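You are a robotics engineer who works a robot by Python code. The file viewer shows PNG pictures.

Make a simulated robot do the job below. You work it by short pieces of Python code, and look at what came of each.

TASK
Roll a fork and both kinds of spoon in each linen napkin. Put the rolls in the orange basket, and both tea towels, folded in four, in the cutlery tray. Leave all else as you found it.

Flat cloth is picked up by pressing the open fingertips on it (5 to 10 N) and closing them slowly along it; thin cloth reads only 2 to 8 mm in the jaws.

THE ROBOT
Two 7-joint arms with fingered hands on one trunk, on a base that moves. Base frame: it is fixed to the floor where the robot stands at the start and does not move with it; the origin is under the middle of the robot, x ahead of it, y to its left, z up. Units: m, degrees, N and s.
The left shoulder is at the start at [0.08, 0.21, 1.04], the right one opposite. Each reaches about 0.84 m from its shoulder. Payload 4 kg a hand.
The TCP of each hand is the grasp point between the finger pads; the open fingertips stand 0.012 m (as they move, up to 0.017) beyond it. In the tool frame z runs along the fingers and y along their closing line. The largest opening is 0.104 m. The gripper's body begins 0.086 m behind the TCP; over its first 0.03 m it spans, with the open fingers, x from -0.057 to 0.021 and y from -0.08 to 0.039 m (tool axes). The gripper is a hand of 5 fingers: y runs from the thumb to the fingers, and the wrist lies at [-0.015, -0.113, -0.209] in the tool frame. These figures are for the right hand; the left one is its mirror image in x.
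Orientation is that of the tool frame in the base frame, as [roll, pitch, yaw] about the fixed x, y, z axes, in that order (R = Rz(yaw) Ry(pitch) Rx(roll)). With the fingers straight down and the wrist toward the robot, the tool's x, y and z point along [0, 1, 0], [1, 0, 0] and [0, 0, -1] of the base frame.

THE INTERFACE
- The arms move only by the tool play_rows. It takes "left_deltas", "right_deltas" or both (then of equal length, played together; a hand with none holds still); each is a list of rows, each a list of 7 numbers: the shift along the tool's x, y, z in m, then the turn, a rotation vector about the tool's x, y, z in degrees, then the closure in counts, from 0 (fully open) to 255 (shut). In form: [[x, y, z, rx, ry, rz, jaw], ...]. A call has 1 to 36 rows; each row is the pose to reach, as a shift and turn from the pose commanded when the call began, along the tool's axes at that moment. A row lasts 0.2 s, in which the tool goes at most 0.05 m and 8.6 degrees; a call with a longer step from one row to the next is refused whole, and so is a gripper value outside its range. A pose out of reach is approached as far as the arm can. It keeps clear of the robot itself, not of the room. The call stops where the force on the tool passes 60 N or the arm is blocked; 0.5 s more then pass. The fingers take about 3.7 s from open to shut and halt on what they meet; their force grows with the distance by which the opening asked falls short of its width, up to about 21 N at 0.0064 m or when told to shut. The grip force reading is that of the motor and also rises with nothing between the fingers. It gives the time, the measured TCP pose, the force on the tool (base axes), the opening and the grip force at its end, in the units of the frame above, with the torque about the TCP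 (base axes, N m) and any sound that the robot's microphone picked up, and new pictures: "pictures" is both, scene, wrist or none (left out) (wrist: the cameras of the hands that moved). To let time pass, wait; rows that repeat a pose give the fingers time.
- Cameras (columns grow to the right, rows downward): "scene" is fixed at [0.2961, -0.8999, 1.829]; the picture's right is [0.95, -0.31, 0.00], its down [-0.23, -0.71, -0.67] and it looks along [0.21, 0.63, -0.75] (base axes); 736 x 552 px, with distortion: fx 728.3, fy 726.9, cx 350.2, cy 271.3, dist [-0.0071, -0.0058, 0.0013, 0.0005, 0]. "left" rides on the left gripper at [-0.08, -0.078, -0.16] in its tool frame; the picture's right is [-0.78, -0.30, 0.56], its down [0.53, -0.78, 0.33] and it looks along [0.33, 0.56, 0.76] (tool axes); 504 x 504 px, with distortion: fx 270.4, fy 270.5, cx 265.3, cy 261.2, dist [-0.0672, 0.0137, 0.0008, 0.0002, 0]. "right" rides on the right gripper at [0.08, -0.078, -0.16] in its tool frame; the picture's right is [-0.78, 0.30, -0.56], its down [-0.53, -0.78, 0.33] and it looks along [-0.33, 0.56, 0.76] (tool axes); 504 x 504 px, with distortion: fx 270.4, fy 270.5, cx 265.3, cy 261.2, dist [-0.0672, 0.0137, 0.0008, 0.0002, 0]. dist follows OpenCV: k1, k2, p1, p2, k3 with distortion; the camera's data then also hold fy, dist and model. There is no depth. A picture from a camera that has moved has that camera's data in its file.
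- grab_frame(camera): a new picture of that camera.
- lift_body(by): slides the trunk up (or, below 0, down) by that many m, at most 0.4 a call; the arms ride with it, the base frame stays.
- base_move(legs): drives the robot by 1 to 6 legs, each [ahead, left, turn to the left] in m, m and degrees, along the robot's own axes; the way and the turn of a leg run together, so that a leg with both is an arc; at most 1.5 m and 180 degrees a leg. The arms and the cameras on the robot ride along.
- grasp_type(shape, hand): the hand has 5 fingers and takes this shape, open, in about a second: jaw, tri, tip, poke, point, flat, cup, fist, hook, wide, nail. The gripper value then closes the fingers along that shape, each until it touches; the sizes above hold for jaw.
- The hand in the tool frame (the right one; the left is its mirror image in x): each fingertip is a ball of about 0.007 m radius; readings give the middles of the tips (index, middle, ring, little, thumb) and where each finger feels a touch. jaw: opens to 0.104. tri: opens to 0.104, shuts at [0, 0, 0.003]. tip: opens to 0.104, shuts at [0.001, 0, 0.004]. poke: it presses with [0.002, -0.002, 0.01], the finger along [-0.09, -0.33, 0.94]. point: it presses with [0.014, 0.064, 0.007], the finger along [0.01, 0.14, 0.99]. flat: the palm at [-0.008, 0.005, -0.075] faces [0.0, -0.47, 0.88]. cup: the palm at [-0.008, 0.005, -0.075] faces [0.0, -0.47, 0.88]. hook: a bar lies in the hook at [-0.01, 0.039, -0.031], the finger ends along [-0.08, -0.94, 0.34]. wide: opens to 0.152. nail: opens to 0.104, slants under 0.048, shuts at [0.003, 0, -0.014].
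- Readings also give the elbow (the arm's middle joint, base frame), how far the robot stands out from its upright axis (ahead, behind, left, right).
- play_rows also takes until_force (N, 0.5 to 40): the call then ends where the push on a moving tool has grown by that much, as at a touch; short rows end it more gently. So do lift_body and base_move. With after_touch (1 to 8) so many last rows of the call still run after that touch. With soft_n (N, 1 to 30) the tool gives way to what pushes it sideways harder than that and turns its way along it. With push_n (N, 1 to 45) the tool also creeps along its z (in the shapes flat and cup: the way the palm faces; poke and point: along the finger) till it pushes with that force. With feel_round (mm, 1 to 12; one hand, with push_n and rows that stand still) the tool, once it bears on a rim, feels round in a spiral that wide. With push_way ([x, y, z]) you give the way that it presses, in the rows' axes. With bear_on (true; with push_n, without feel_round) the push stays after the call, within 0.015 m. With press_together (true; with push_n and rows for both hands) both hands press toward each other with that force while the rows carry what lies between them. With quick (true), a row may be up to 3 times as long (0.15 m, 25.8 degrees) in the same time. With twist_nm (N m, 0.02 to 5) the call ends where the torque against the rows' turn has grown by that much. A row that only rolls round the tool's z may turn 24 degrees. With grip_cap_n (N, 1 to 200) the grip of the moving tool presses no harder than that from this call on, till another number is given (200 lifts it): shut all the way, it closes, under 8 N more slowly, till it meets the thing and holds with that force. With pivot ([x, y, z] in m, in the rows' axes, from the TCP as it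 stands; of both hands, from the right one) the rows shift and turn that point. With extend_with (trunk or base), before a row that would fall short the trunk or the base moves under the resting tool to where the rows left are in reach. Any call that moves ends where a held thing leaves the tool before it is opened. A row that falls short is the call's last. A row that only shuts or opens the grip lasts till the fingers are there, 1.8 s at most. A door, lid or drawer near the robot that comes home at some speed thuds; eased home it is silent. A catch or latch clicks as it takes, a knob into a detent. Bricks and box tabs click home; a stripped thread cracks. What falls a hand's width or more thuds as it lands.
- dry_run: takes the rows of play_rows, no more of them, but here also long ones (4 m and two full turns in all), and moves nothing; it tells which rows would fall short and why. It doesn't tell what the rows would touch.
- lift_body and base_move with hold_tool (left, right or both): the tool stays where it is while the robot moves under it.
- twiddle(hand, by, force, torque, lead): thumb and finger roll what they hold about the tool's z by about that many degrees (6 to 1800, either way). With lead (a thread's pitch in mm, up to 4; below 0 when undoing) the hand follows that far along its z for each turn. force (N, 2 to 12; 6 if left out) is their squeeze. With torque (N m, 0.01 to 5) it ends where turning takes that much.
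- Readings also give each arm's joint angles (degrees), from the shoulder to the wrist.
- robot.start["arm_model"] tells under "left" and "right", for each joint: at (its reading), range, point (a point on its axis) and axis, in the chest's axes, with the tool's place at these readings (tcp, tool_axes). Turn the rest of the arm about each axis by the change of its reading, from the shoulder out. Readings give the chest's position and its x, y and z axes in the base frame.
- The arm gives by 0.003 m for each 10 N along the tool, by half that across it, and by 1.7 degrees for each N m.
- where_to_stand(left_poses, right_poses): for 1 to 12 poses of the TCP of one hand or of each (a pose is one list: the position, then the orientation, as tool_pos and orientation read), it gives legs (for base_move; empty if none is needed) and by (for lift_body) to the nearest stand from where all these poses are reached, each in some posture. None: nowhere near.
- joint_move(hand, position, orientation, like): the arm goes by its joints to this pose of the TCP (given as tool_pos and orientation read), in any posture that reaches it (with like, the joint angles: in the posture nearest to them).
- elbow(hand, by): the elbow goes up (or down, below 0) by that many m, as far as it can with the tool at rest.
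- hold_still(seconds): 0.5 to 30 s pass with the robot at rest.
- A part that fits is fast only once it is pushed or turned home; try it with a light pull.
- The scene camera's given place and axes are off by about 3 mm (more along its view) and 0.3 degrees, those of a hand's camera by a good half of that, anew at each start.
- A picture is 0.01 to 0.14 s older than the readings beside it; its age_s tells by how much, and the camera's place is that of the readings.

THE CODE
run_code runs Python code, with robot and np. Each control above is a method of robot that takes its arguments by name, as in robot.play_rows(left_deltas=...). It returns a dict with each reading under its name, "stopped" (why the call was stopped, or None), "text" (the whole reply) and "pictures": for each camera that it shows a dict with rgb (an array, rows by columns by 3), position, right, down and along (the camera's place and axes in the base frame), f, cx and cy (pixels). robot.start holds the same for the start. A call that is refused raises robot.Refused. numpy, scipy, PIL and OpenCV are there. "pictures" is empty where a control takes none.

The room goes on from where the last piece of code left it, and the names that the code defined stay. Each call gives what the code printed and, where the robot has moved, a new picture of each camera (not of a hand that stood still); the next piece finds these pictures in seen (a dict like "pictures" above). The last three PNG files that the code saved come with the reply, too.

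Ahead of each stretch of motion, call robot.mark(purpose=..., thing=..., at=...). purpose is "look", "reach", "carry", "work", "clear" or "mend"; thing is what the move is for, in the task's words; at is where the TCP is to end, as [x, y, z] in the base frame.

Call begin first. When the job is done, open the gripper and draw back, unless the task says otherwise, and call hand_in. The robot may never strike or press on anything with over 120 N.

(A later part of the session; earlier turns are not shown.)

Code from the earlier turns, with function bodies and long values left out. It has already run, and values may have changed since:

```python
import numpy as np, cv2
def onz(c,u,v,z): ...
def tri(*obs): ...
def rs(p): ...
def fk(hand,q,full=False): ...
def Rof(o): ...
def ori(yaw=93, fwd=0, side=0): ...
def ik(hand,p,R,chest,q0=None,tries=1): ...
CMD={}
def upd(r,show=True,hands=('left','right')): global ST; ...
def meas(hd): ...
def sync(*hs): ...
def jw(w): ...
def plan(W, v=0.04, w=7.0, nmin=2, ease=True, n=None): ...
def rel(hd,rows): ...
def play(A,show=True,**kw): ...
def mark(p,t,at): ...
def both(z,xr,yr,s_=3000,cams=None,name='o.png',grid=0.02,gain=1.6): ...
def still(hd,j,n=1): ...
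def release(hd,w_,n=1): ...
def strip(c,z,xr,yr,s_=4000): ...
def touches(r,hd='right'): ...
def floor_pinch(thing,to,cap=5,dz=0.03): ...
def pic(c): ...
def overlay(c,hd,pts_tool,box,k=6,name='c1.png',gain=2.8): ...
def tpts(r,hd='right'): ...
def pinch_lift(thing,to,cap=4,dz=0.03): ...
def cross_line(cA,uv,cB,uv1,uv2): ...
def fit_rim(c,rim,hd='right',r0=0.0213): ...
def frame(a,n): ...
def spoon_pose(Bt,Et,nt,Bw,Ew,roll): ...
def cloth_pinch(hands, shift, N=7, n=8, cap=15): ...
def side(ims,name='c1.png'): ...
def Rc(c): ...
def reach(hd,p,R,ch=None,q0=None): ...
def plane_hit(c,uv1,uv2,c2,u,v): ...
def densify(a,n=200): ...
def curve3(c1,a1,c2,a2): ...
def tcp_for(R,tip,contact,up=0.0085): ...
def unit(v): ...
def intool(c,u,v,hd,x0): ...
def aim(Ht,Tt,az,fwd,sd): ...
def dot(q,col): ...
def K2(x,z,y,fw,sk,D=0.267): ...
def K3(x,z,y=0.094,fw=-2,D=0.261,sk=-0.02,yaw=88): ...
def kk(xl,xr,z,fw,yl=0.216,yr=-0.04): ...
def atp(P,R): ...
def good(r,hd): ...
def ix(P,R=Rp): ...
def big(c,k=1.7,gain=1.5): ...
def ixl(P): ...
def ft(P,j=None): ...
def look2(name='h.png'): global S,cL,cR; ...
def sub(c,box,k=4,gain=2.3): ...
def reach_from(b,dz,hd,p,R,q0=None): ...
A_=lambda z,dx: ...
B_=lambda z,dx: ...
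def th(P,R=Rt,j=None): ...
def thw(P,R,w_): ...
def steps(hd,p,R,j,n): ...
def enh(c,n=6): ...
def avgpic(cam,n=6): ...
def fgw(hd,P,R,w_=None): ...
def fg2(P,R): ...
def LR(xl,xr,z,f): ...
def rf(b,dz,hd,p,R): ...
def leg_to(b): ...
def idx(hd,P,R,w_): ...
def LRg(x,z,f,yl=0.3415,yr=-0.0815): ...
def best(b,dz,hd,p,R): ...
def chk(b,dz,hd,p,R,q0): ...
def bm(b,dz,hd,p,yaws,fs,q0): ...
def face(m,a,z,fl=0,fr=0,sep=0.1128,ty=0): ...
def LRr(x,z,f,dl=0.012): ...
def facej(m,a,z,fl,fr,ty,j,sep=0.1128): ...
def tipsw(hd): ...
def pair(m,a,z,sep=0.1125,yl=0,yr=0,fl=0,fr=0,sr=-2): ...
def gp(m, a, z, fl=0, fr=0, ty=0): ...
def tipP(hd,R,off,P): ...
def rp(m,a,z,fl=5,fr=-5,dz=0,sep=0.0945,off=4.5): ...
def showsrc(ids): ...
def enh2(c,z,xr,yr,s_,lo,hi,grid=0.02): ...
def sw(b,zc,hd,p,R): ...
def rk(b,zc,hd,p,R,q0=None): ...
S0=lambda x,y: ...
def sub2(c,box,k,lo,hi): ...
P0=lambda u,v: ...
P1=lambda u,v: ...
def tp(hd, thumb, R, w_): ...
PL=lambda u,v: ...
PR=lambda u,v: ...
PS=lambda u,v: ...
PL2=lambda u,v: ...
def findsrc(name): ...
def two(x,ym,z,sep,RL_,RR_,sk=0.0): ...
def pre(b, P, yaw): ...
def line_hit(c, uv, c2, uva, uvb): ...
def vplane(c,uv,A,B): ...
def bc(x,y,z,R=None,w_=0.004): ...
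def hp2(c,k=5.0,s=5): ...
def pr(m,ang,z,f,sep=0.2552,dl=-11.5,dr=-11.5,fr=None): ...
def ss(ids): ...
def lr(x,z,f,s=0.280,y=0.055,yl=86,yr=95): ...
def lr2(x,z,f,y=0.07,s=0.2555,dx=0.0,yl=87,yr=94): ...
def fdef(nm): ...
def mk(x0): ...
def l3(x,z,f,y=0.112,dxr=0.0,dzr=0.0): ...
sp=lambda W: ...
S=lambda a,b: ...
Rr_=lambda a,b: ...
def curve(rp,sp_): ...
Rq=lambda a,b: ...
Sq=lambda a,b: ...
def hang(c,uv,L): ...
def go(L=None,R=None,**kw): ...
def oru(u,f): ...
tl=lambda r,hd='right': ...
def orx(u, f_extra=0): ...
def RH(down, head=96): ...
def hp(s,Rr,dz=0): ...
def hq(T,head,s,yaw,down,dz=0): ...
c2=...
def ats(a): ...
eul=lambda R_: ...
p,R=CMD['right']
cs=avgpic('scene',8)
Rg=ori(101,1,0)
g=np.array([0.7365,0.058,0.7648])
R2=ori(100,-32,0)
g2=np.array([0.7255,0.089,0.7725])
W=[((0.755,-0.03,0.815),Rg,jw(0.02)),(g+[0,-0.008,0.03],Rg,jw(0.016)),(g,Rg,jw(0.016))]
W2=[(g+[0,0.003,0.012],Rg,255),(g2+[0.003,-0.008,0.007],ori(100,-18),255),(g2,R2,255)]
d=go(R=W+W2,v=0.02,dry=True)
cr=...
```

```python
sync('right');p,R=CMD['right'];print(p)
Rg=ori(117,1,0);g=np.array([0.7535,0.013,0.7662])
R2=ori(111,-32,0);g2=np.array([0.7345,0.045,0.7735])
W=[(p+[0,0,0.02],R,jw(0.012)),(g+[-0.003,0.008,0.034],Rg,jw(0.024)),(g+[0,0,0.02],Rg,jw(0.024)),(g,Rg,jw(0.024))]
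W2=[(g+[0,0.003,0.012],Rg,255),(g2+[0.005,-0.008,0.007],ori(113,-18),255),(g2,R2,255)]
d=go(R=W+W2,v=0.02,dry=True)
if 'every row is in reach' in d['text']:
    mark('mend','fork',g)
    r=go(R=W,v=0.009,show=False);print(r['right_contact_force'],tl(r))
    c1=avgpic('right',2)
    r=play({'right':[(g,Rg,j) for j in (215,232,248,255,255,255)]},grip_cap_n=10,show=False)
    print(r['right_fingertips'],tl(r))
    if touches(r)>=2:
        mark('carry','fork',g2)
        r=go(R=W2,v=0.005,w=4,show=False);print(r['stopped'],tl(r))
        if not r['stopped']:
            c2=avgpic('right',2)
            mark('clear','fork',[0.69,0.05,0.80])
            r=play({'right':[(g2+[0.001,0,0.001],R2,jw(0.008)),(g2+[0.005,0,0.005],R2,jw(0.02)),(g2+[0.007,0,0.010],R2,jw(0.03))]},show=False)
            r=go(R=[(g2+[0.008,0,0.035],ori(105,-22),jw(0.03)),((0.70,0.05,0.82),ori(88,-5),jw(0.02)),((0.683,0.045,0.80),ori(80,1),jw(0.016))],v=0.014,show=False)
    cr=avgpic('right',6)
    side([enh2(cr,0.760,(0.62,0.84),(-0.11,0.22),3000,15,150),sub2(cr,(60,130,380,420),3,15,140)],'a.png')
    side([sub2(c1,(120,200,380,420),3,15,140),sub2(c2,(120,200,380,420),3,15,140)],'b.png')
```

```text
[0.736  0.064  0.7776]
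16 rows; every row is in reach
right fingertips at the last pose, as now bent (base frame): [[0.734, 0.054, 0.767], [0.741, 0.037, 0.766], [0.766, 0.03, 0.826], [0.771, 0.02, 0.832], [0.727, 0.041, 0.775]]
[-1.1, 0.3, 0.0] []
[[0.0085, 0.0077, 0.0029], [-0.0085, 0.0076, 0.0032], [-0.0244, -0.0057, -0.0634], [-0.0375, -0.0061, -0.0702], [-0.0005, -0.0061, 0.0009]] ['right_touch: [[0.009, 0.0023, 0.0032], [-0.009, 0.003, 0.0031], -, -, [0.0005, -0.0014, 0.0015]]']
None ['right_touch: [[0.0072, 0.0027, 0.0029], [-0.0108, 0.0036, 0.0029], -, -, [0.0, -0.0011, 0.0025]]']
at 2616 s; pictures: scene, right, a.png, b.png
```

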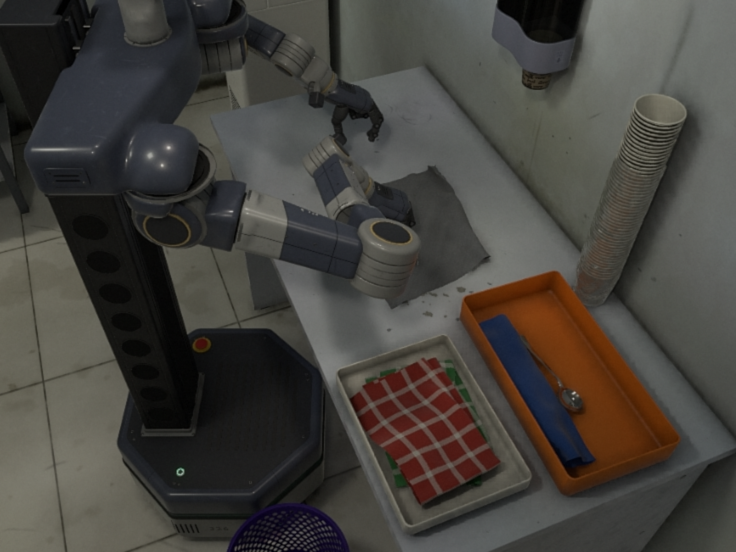

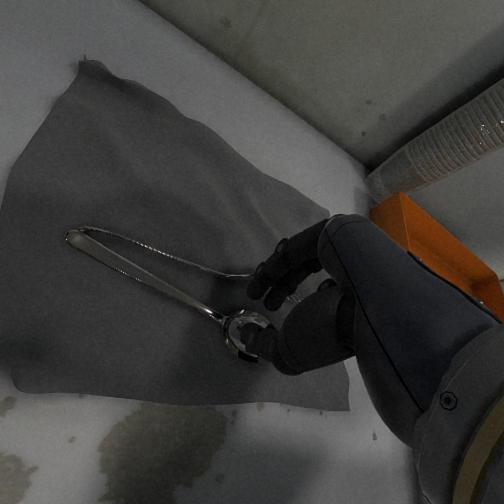

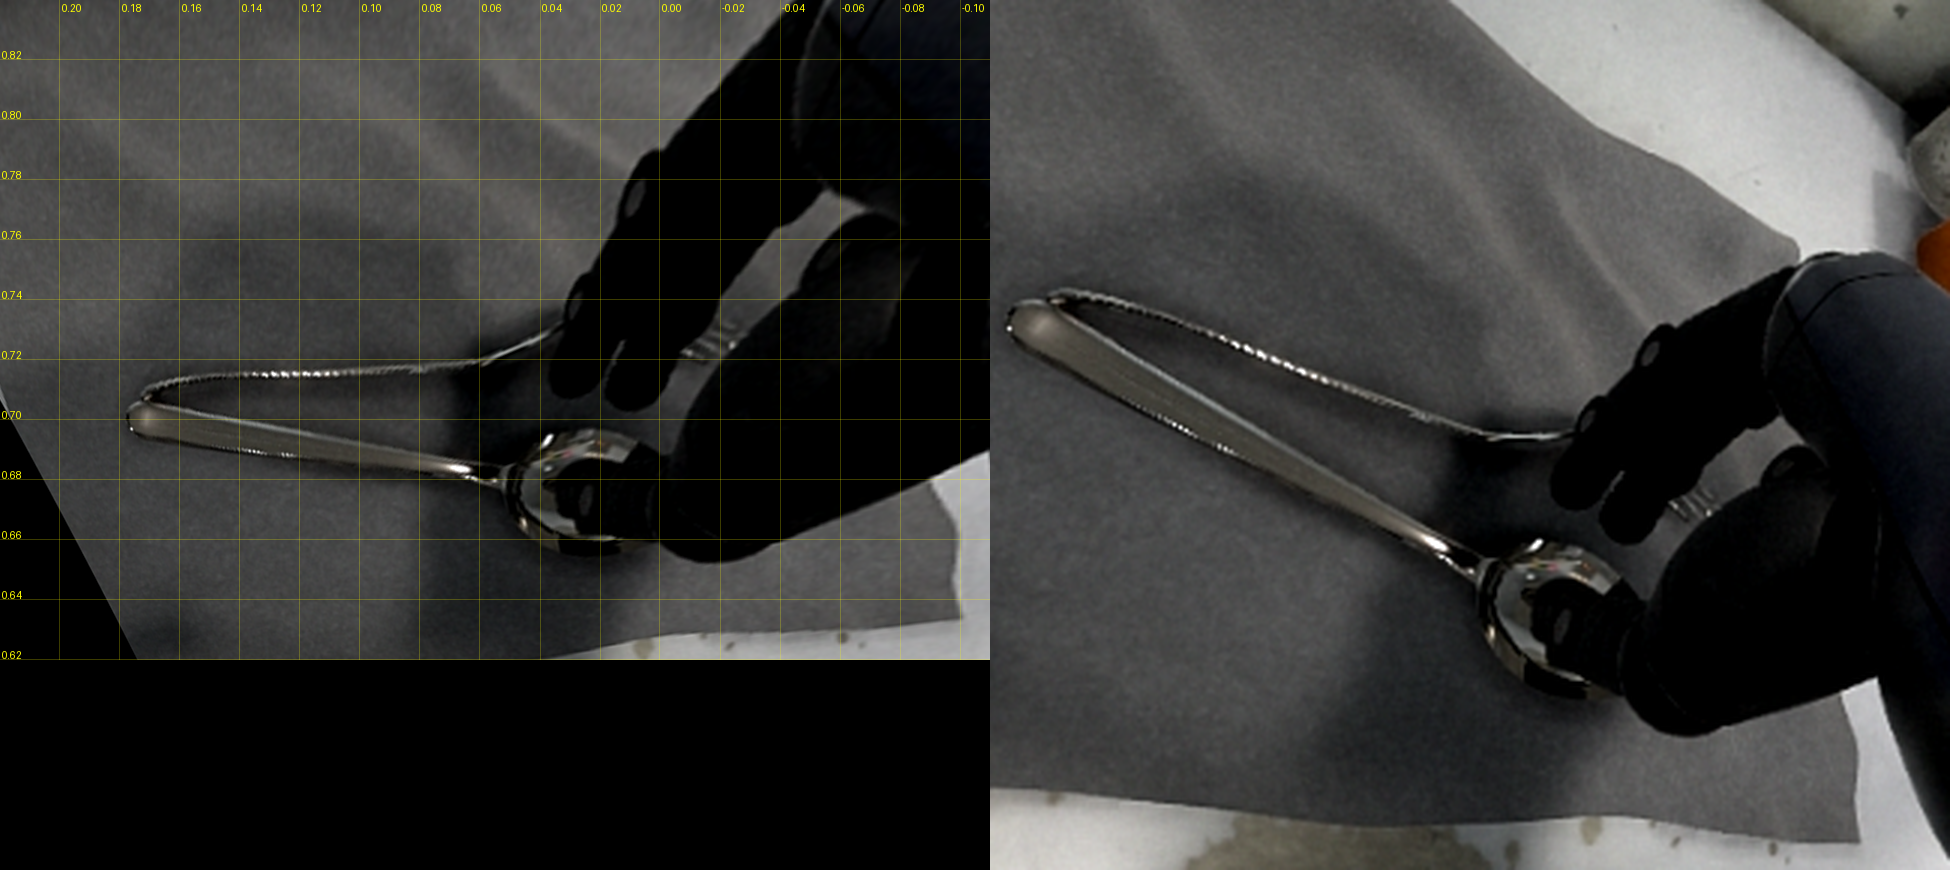

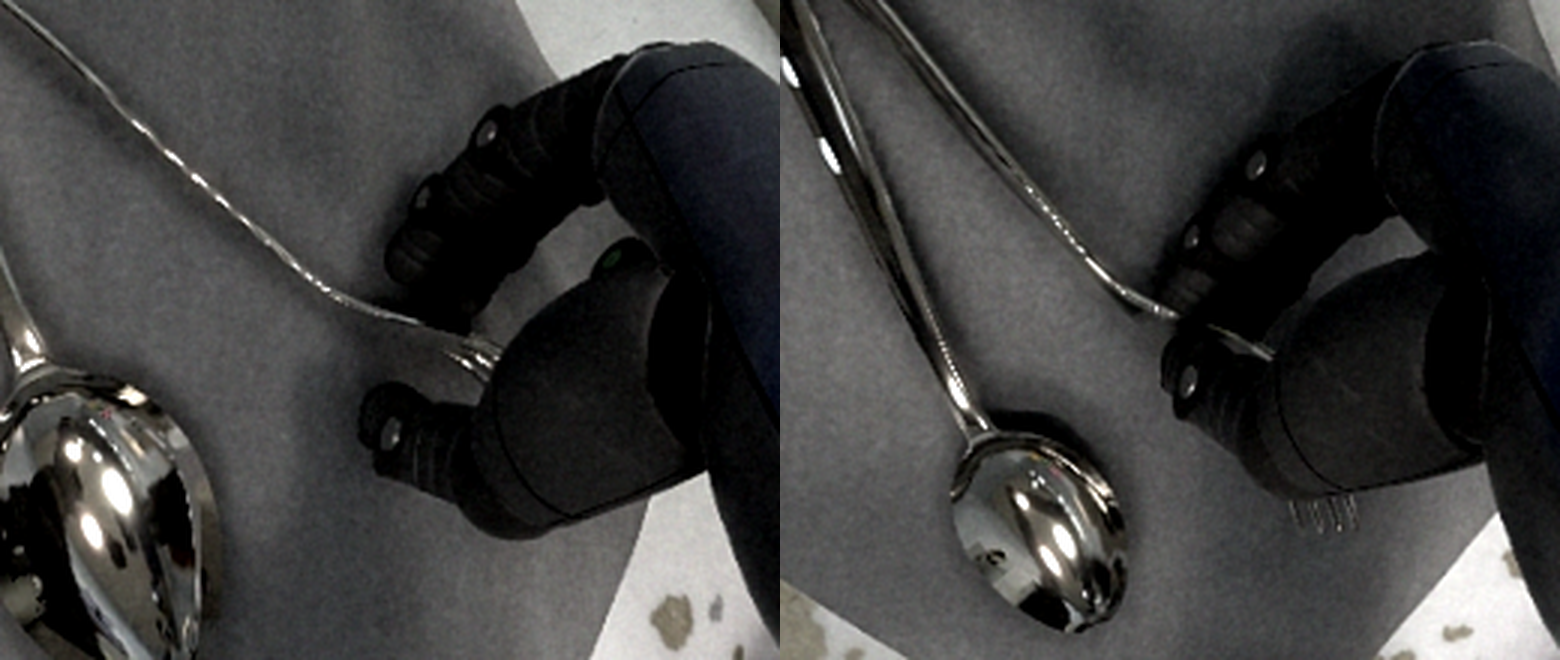

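```python
sync('right')
RS=ori(91,4);yy=0.021
W=[((0.655,0.03,0.803),ori(86,3),jw(0.006)),thw((0.622,yy,0.785),RS,0.004),thw((0.622,yy,0.7645),RS,0.004)]
W2=[thw((0.639,yy,0.7645),RS,0.004)]
W3=[thw((0.640,yy,0.7600),RS,0.004)]
d=go(R=W+W2+W3+[thw((0.640,yy,0.7600),RS,0.048)],v=0.02,dry=True)
if 'every row is in reach' in d['text']:
    mark('mend','oval spoon',W3[0][0])
    r=go(R=W,v=0.012,show=False);print(r['right_contact_force'],tl(r))
    r=go(R=W2,v=0.005,show=False)
    r=go(R=W3,v=0.003,show=False,hold=1);print(r['right_contact_force'],tl(r))
    r=play({'right':[thw((0.640,yy,0.7600),RS,w) for w in np.linspace(0.008,0.046,10)]},show=False);print(r['right_contact_force'],tl(r),tipsw('right'))
    mark('clear','oval spoon',[0.70,-0.06,0.82])
    r=go(R=[thw((0.639,yy,0.772),RS,0.042),thw((0.64,yy-0.005,0.80),RS,0.04),((0.715,-0.06,0.825),ori(97,2),jw(0.03))],v=0.014,show=False)
    cr=avgpic('right',6);cl=avgpic('left',4)
    side([enh2(cr,0.760,(0.60,0.84),(-0.11,0.22),2800,15,150),enh2(cl,0.760,(0.60,0.84),(-0.07,0.26),2800,15,150)],'a.png')
```

```text
13 rows; every row is in reach
right fingertips at the last pose, as now bent (base frame): [[0.686, 0.031, 0.762], [0.686, 0.013, 0.762], [0.66, -0.003, 0.819], [0.659, -0.014, 0.826], [0.655, 0.022, 0.761]]
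[-1.4, 0.6, -1.1] []
[-2.3, 0.8, -1.0] ['right_touch: [-, [-0.009, 0.0181, 0.0055], -, -, -]']
[-2.4, 0.9, -0.9] ['right_touch: [[0.0132, 0.0335, 0.0081], -, -, -, -]'] [[0.7001, 0.0302, 0.7626], [0.6997, 0.0143, 0.7626], [0.6389, 0.0211, 0.7594]]
at 2626 s; pictures: scene, right, a.png
```

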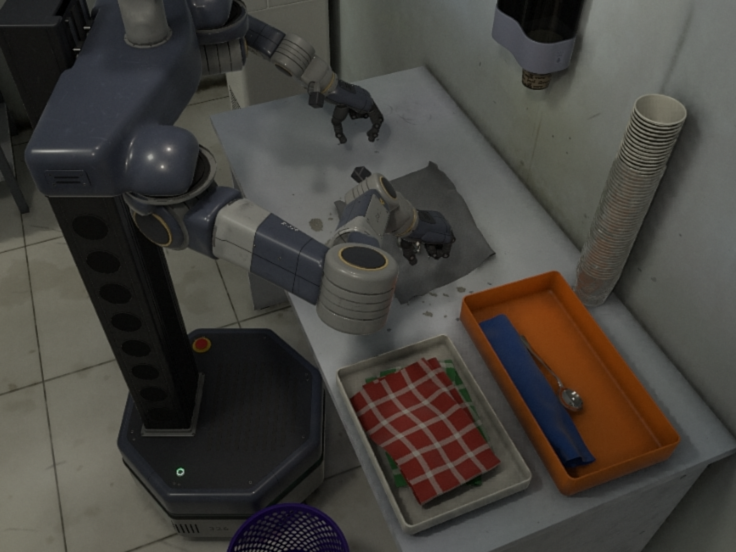

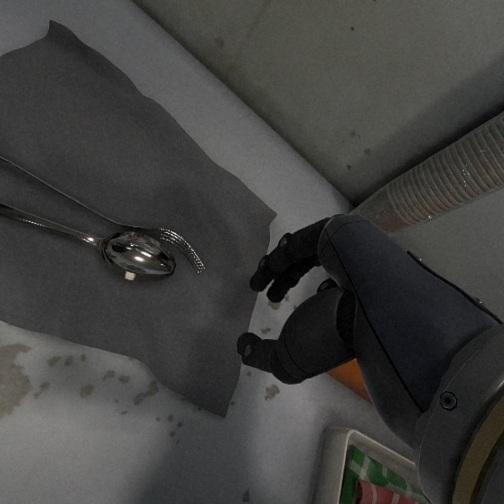

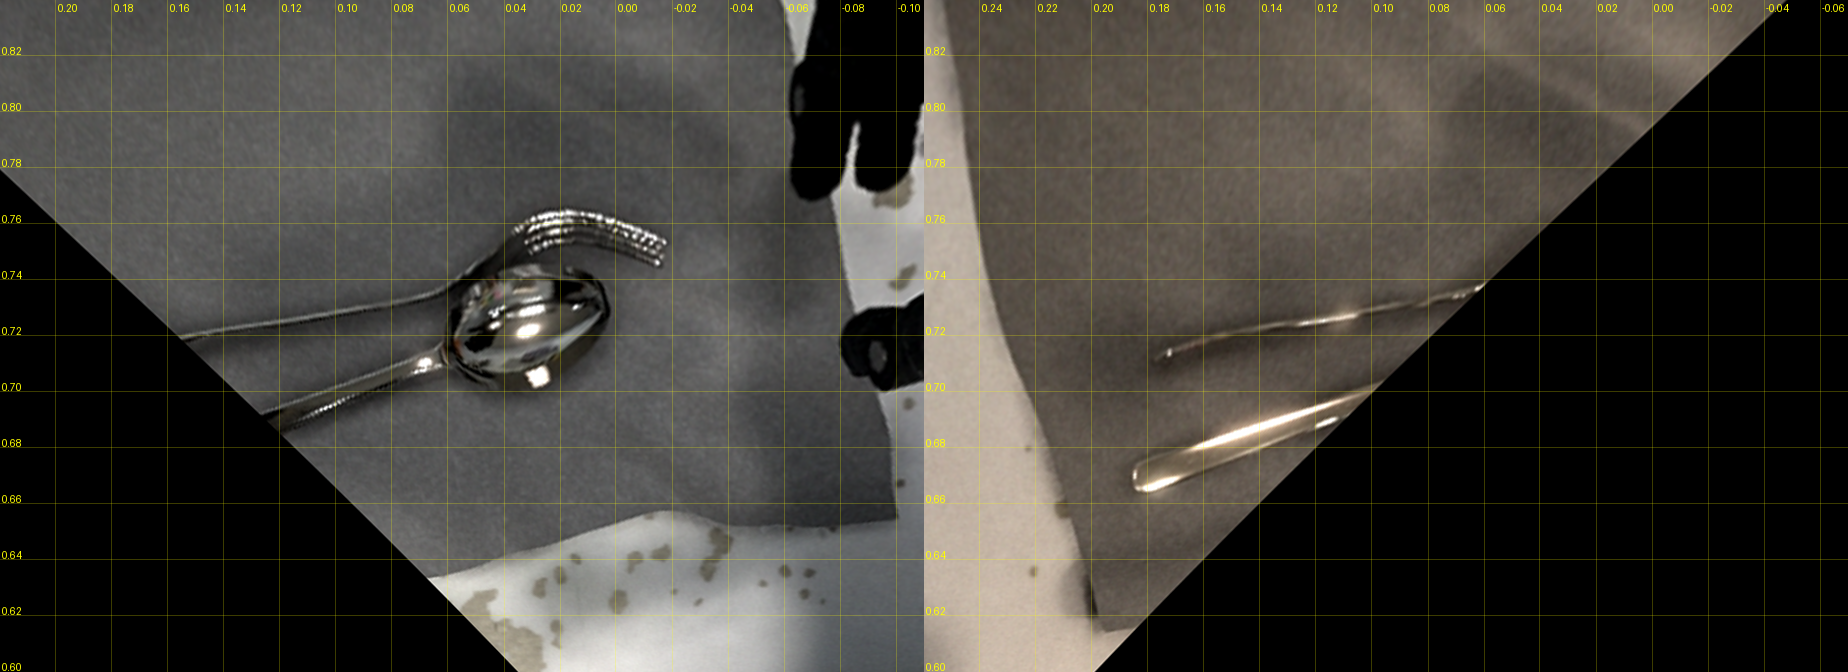

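```python
sync('right')
RS=ori(100,6)
def pinpush(P,w0,w1,R_,hd='right',n=8):
    P=np.array(P,float);k='R' if hd=='right' else 'L'
    r=go(**{k:[thw(P+[0,0,0.03],R_,w0),thw(P+[0,0,0.012],R_,w0),thw(P+[0,0,0.004],R_,w0)]},v=0.014,show=False)
    r=play({hd:[thw(P,R_,w0)]*2},show=False);print('pin',r[hd+'_contact_force'],tl(r,hd))
    r=play({hd:[thw(P,R_,w) for w in np.linspace(w0+0.004,w1,n)]+[thw(P,R_,w1)]},show=False);print('push',r[hd+'_contact_force'],tl(r,hd),tipsw(hd))
    r=go(**{k:[thw(P+[0,0,0.012],R_,w1-0.005),thw(P+[0,0,0.035],R_,w1-0.012)]},v=0.012,show=False)
d=go(R=[thw((0.656,0.022,0.79),RS,0.017),thw((0.656,0.022,0.757),RS,0.017),thw((0.646,0.118,0.757),RS,0.013)],v=0.03,dry=True)
if 'every row is in reach' in d['text']:
    mark('mend','oval spoon',[0.685,0.027,0.763])
    pinpush((0.657,0.021,0.7568),0.017,0.043,RS)
    mark('mend','oval spoon',[0.675,0.123,0.763])
    pinpush((0.646,0.114,0.7568),0.012,0.050,RS)
    mark('clear','oval spoon',[0.72,-0.06,0.84])
    r=go(R=[((0.69,0.06,0.825),ori(99,4),jw(0.03)),((0.72,-0.05,0.845),ori(98,2),jw(0.02))],v=0.022,show=False)
    cr=avgpic('right',6);cl=avgpic('left',4)
    side([enh2(cr,0.760,(0.60,0.92),(-0.11,0.24),2600,15,150),enh2(cl,0.760,(0.60,0.92),(-0.07,0.27),2600,15,150)],'a.png')
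```

```text
10 rows; every row is in reach
right fingertips at the last pose, as now bent (base frame): [[0.68, 0.132, 0.759], [0.682, 0.116, 0.759], [0.65, 0.094, 0.815], [0.651, 0.083, 0.822], [0.636, 0.117, 0.756]]
pin [-2.6, 1.9, 4.5] ['right_touch: [-, -, -, -, [0.0028, -0.0194, 0.0122]]']
push [-2.8, 0.8, 5.3] ['right_touch: [[0.0083, 0.0313, 0.0097], -, -, -, -]'] [[0.7107, 0.0398, 0.7634], [0.713, 0.0228, 0.7641], [0.6518, 0.0207, 0.7598]]
pin [-3.2, 0.8, 5.6] ['right_touch: [-, -, -, -, [0.0025, -0.0164, 0.0124]]']
push [-2.3, 2.3, 5.8] [] [[0.7065, 0.134, 0.7646], [0.7094, 0.1165, 0.7651], [0.6384, 0.1136, 0.7592]]
at 2643 s; pictures: scene, right, a.png
```

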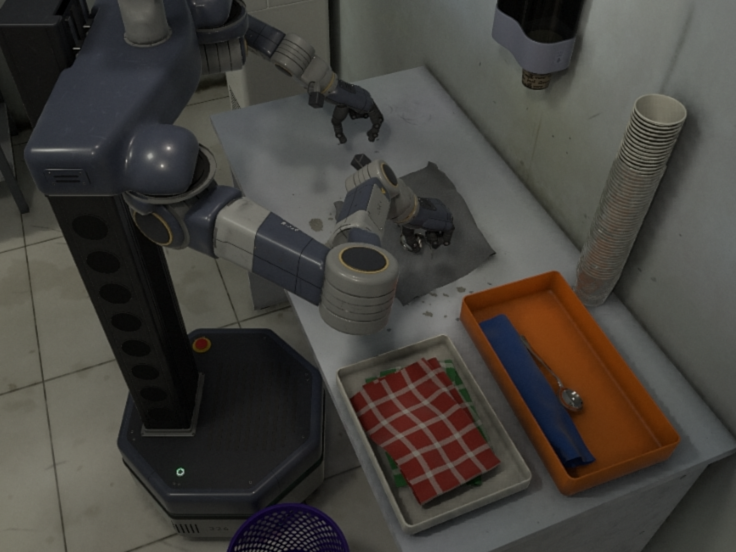

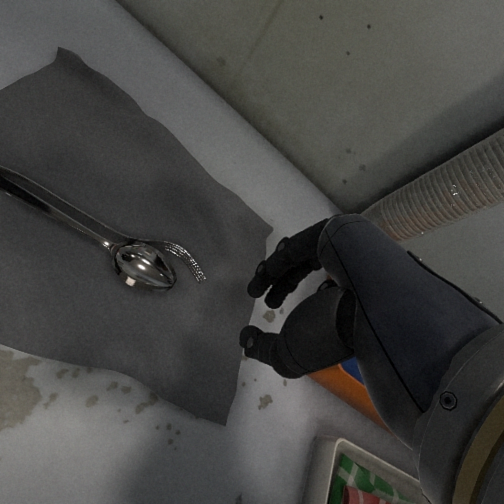

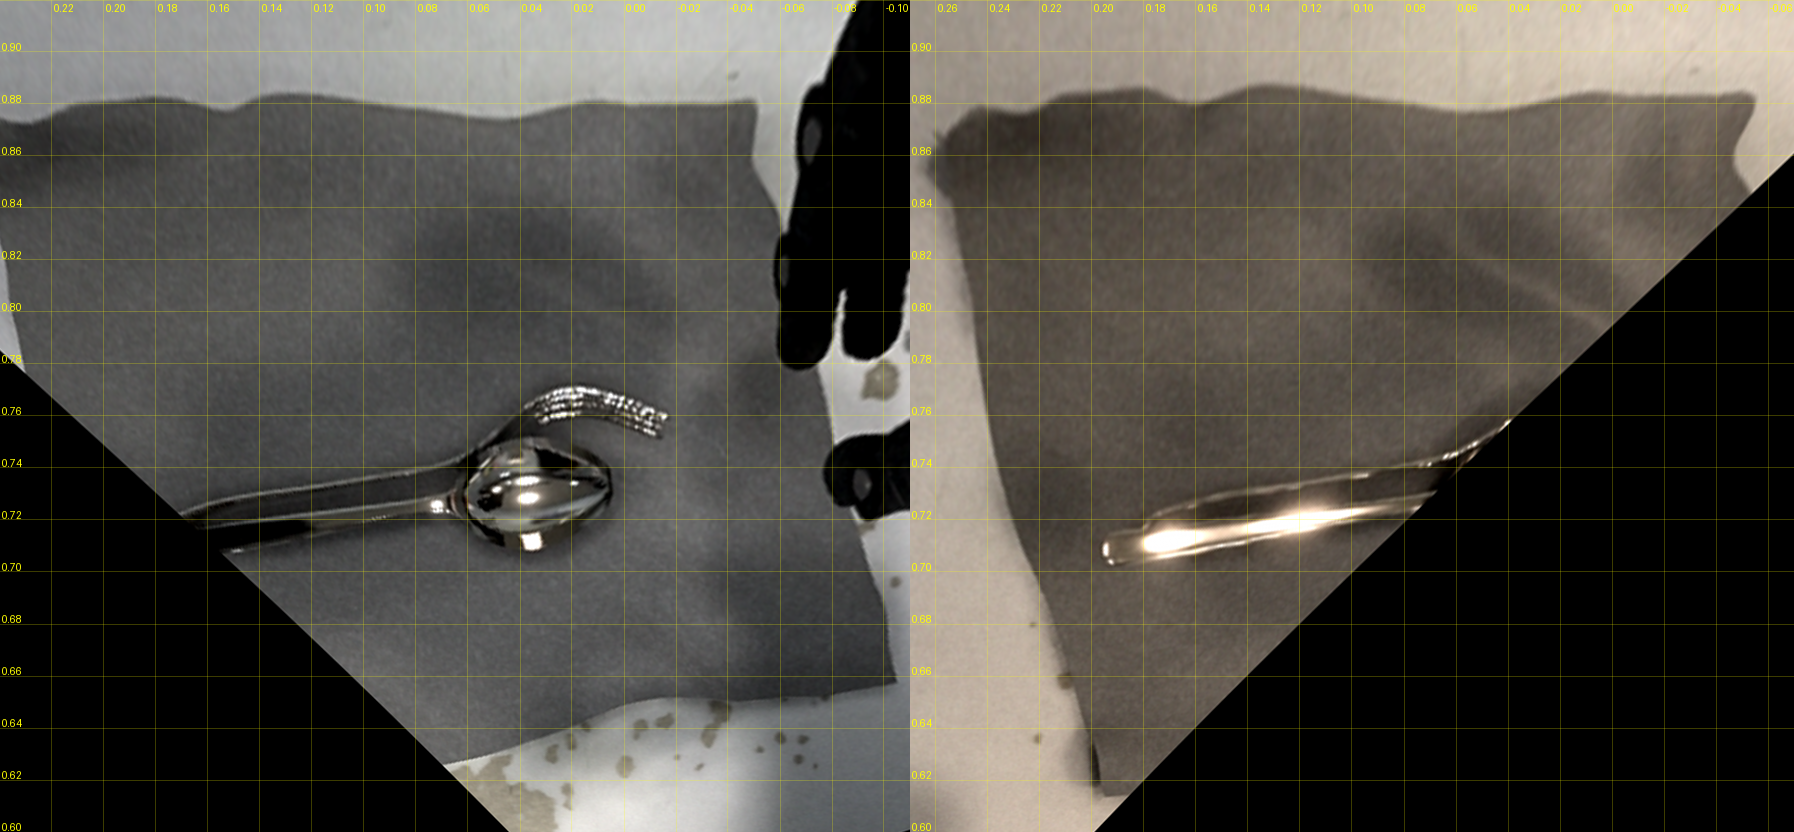

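```python
sync()
RL=ori(9,20);X=0.7035
Lw=[((0.705,0.275,0.845),ori(58,9),jw(0.02)),((0.703,0.25,0.82),ori(28,16),jw(0.008)),thw((X-0.002,0.234,0.79),RL,0.004),thw((X-0.002,0.233,0.766),RL,0.004)]
Rw=[((0.76,-0.15,0.875),ori(97,3),jw(0.018)),((0.83,-0.30,0.865),ori(95,2),jw(0.014)),((0.848,-0.355,0.82),ori(94,0),jw(0.014)),((0.850,-0.365,0.798),ori(94,0),jw(0.014))]
P=np.array([X,0.214,0.7572])
d=go(L=Lw+[thw(P,RL,0.004),thw(P,RL,0.02)],R=Rw,v=0.03,dry=True)
if 'every row is in reach' in d['text']:
    mark('work','oval spoon',thw(P,RL,0.02)[0])
    r=go(L=Lw,R=Rw,v=0.022,show=False);print(r['stopped'],r['left_elbow'],tipsw('left'))
    r=go(L=[thw(P+[0,0.001,0.008],RL,0.004)],v=0.005,show=False)
    r=play({'left':[thw(P+[0,0,0.004],RL,0.004),thw(P,RL,0.004),thw(P,RL,0.004)]},show=False);print(r['left_contact_force'],tl(r,'left'))
    r=play({'left':[thw(P,RL,w) for w in (0.008,0.012,0.016,0.019,0.019)]},show=False);print(r['left_contact_force'],tl(r,'left'),tipsw('left'))
    mark('clear','oval spoon',[0.70,0.27,0.85])
    r=go(L=[thw(P+[0,0.002,0.012],RL,0.015),thw(P+[0,0.02,0.05],RL,0.015),((0.705,0.26,0.85),ori(30,14),jw(0.03))],v=0.018,show=False);print(r['stopped'],r['left_elbow'],r['left_joint angles'])
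    cr=avgpic('right',6);cl=avgpic('left',4);cs=avgpic('scene',8)
    side([enh2(cl,0.762,(0.60,0.92),(-0.11,0.27),2300,15,150),enh2(cs,0.762,(0.60,0.92),(-0.11,0.27),2300,15,150)],'a.png')
    side([sub2(cr,(60,180,380,420),4,8,120),sub2(cs,(515,320,625,430),6,15,170)],'b.png')
```

```text
18 rows; every row is in reach
left fingertips at the last pose, as now bent (base frame): [[0.703, 0.169, 0.772], [0.719, 0.172, 0.772], [0.727, 0.228, 0.816], [0.737, 0.233, 0.821], [0.702, 0.226, 0.753]]
right fingertips at the last pose, as now bent (base frame): [[0.866, -0.356, 0.793], [0.867, -0.373, 0.793], [0.844, -0.391, 0.853], [0.845, -0.402, 0.859], [0.832, -0.367, 0.794]]
None [0.566, 0.55, 1.164] [[0.6953, 0.2146, 0.7711], [0.7131, 0.2175, 0.7725], [0.7019, 0.2336, 0.766]]
[-0.5, 1.8, 5.0] ['left_touch: [-, -, -, -, [-0.0026, -0.0107, 0.0118]]']
[0.0, 0.0, 7.9] ['left_touch: [-, -, -, -, [-0.004, -0.0214, 0.012]]'] [[0.6994, 0.1805, 0.7706], [0.7164, 0.1831, 0.7723], [0.7028, 0.2149, 0.759]]
None [0.465, 0.572, 1.211] [97.6, 103.4, -127.1, 120.8, -14.6, 15.7, 84.3]
at 2654 s; pictures: scene, right, left, a.png, b.png
```

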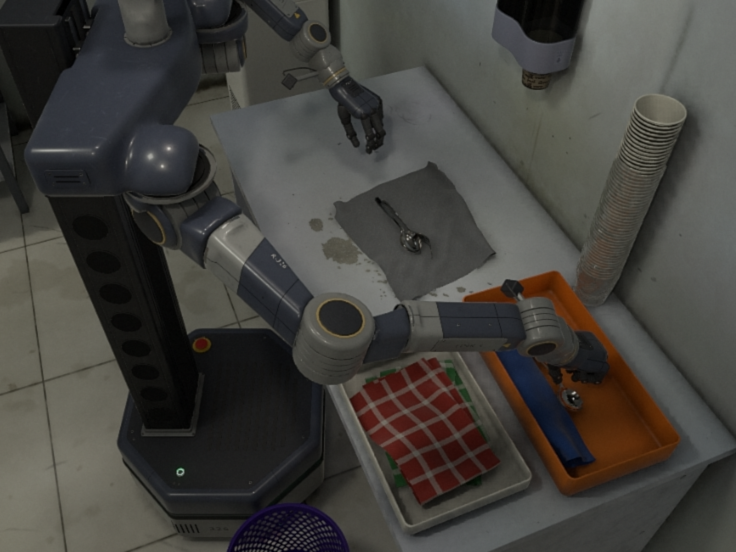

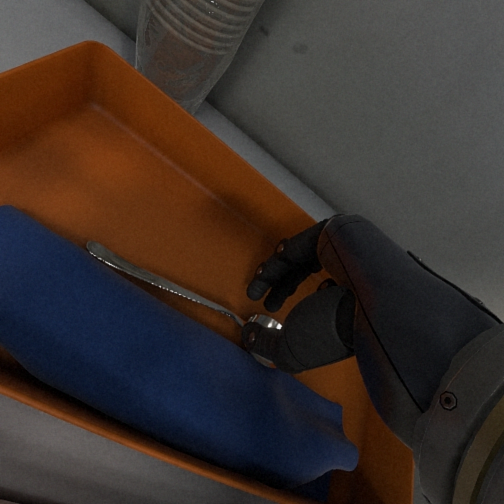

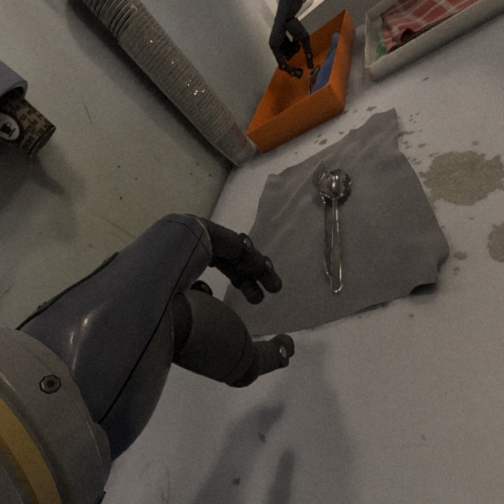

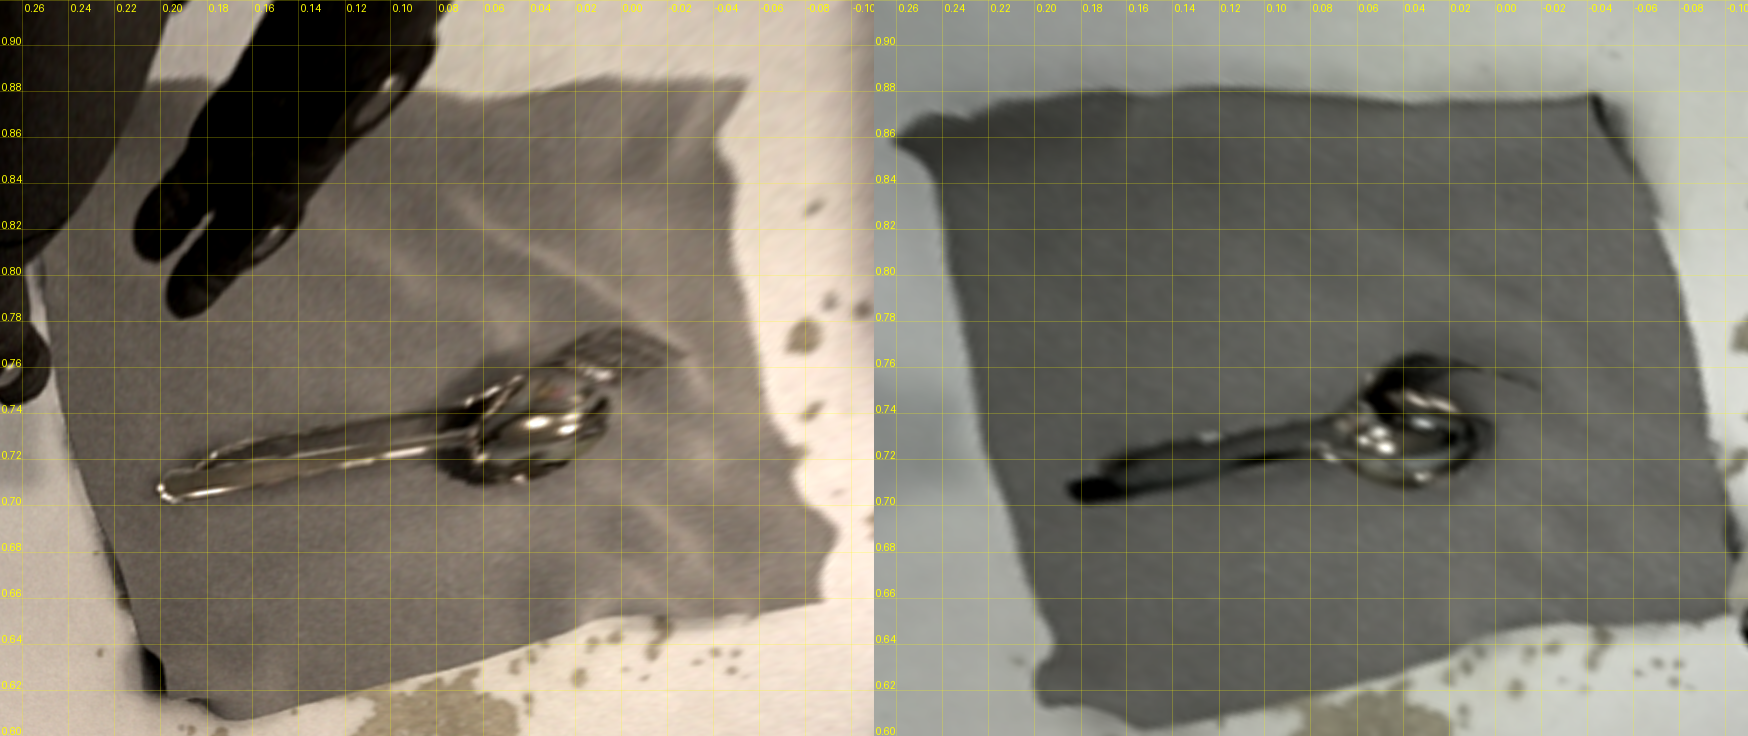

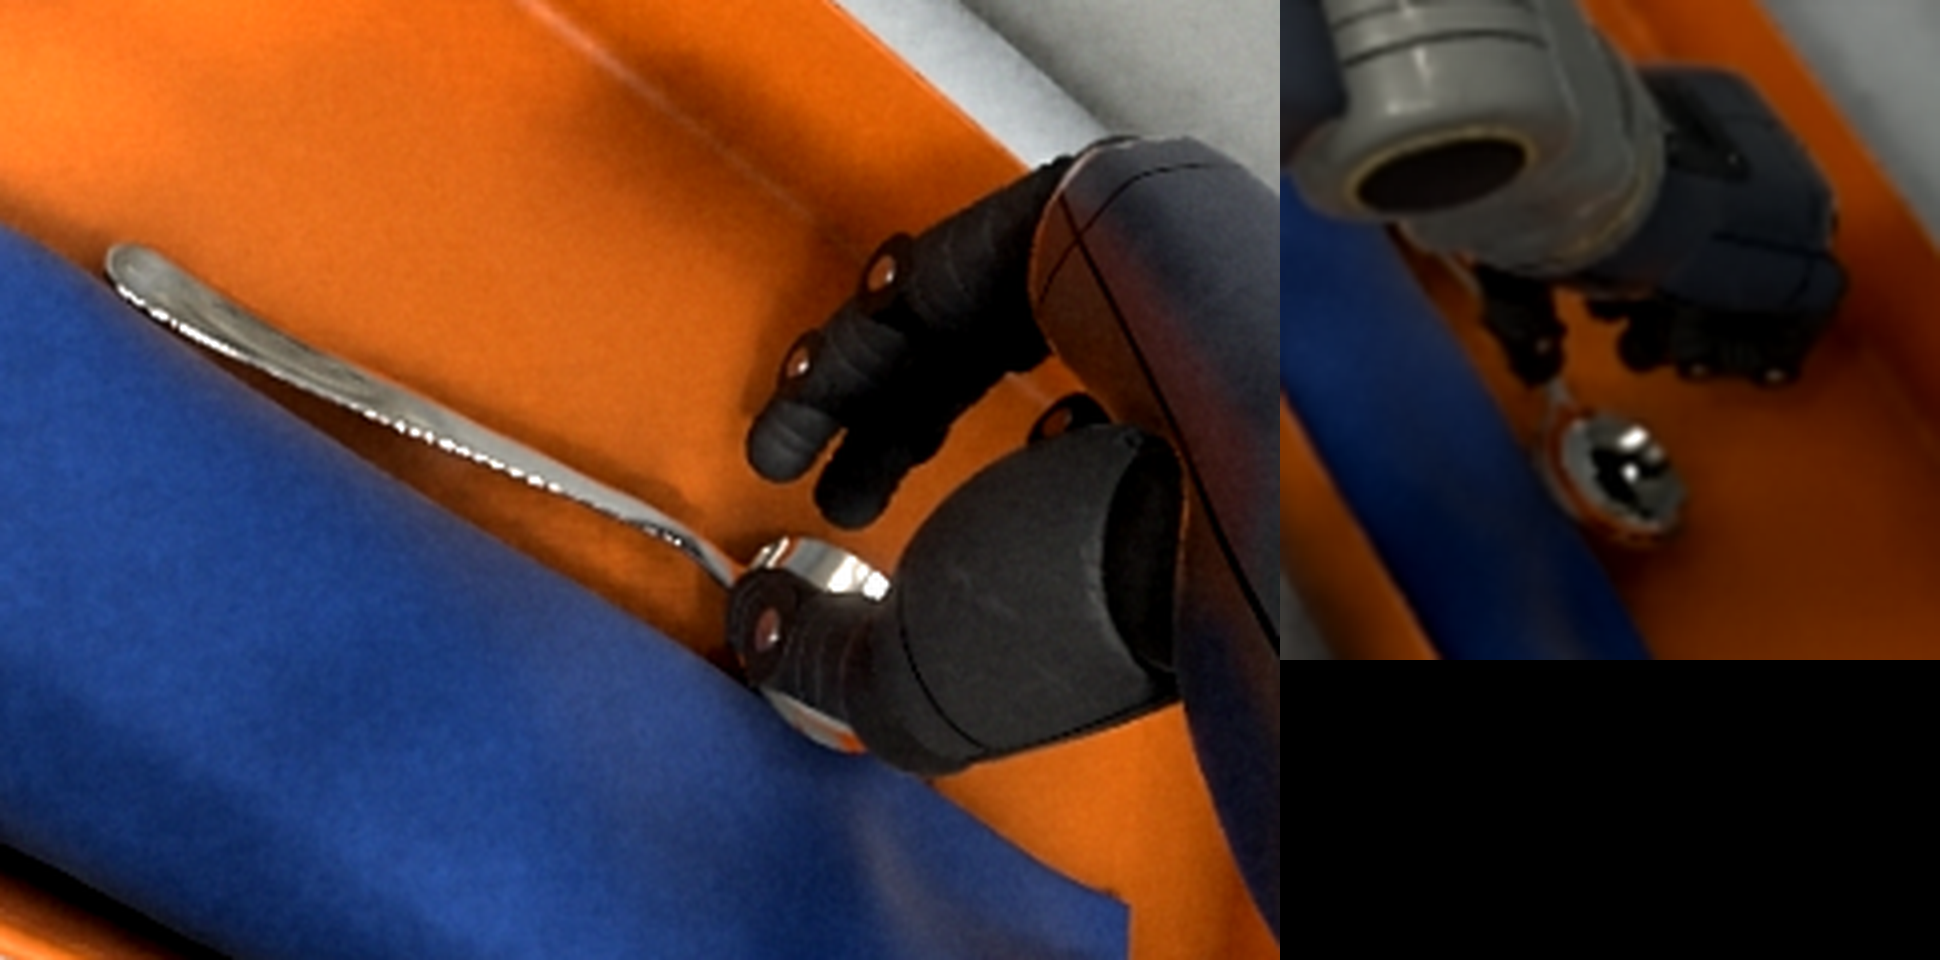

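```python
sync()
RL=ori(9,3);X=0.7045
P=np.array([X,0.2195,0.7574])
Lw=[thw(P+[0,0.012,0.045],ori(16,8),0.008),thw(P+[0,0.002,0.018],RL,0.004),thw(P+[0,0.001,0.005],RL,0.004)]
d=go(L=Lw+[thw(P,RL,0.027)],v=0.02,dry=True)
if 'every row is in reach' in d['text']:
    mark('work','oval spoon',thw(P,RL,0.027)[0])
    r=go(L=Lw,v=0.013,show=False)
    r=play({'left':[thw(P,RL,0.004)]*2},show=False);print(r['left_contact_force'],tl(r,'left'))
    r=play({'left':[thw(P,RL,w) for w in (0.008,0.012,0.016,0.020,0.024,0.027,0.027)]},show=False);print(r['left_contact_force'],tl(r,'left'),tipsw('left'))
    mark('clear','oval spoon',[0.70,0.33,0.87])
    r=go(L=[thw(P+[0,0.002,0.012],RL,0.023),thw(P+[0,0.02,0.05],RL,0.023),((0.705,0.27,0.86),ori(22,10),jw(0.03))],v=0.02,show=False)
    cl=avgpic('left',4);cs=avgpic('scene',6)
    try:
        r=robot.joint_move(hand='left',position=[0.70,0.33,0.87],orientation=eul(ori(84,4)),like=[20,5,-30,125,-60,-80,10]);upd(r,False);sync()
        print(r['stopped'],r['left_elbow'],r['left_joint angles'])
    except robot.Refused as e: print('refused',e)
    side([enh2(cl,0.757,(0.60,0.92),(-0.11,0.27),2300,15,150),enh2(cs,0.757,(0.60,0.92),(-0.11,0.27),2300,15,150)],'a.png')
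J,e=tri((cs,562,387.5),(cr,244.5,323));print(J,e,onz(cr,225,311.3,0.7662),onz(cr,197.5,299.5,0.762),onz(cr,92.5,247,0.758))
```

```text
10 rows; every row is in reach
left fingertips at the last pose, as now bent (base frame): [[0.702, 0.176, 0.759], [0.72, 0.179, 0.759], [0.731, 0.213, 0.817], [0.741, 0.216, 0.823], [0.704, 0.222, 0.757]]
[-1.7, 1.9, 6.1] []
[-1.1, 0.2, 7.2] ['left_touch: [-, [0.0051, 0.0219, 0.0111], -, -, [-0.0044, -0.027, 0.0117]]'] [[0.7022, 0.1772, 0.7609], [0.7195, 0.1793, 0.7608], [0.7037, 0.2228, 0.7596]]
None [0.346, 0.491, 0.925] [-55.4, -46.6, 82.1, 139.0, 40.1, -78.1, 19.0]
[ 0.8466 -0.3706  0.7684] [0.0005, 0.0005] [ 0.84721484 -0.35243136  0.7662    ] [ 0.84447065 -0.32973687  0.762     ] [ 0.83502433 -0.24890999  0.758     ]
at 2671 s; pictures: scene, left, a.png
```

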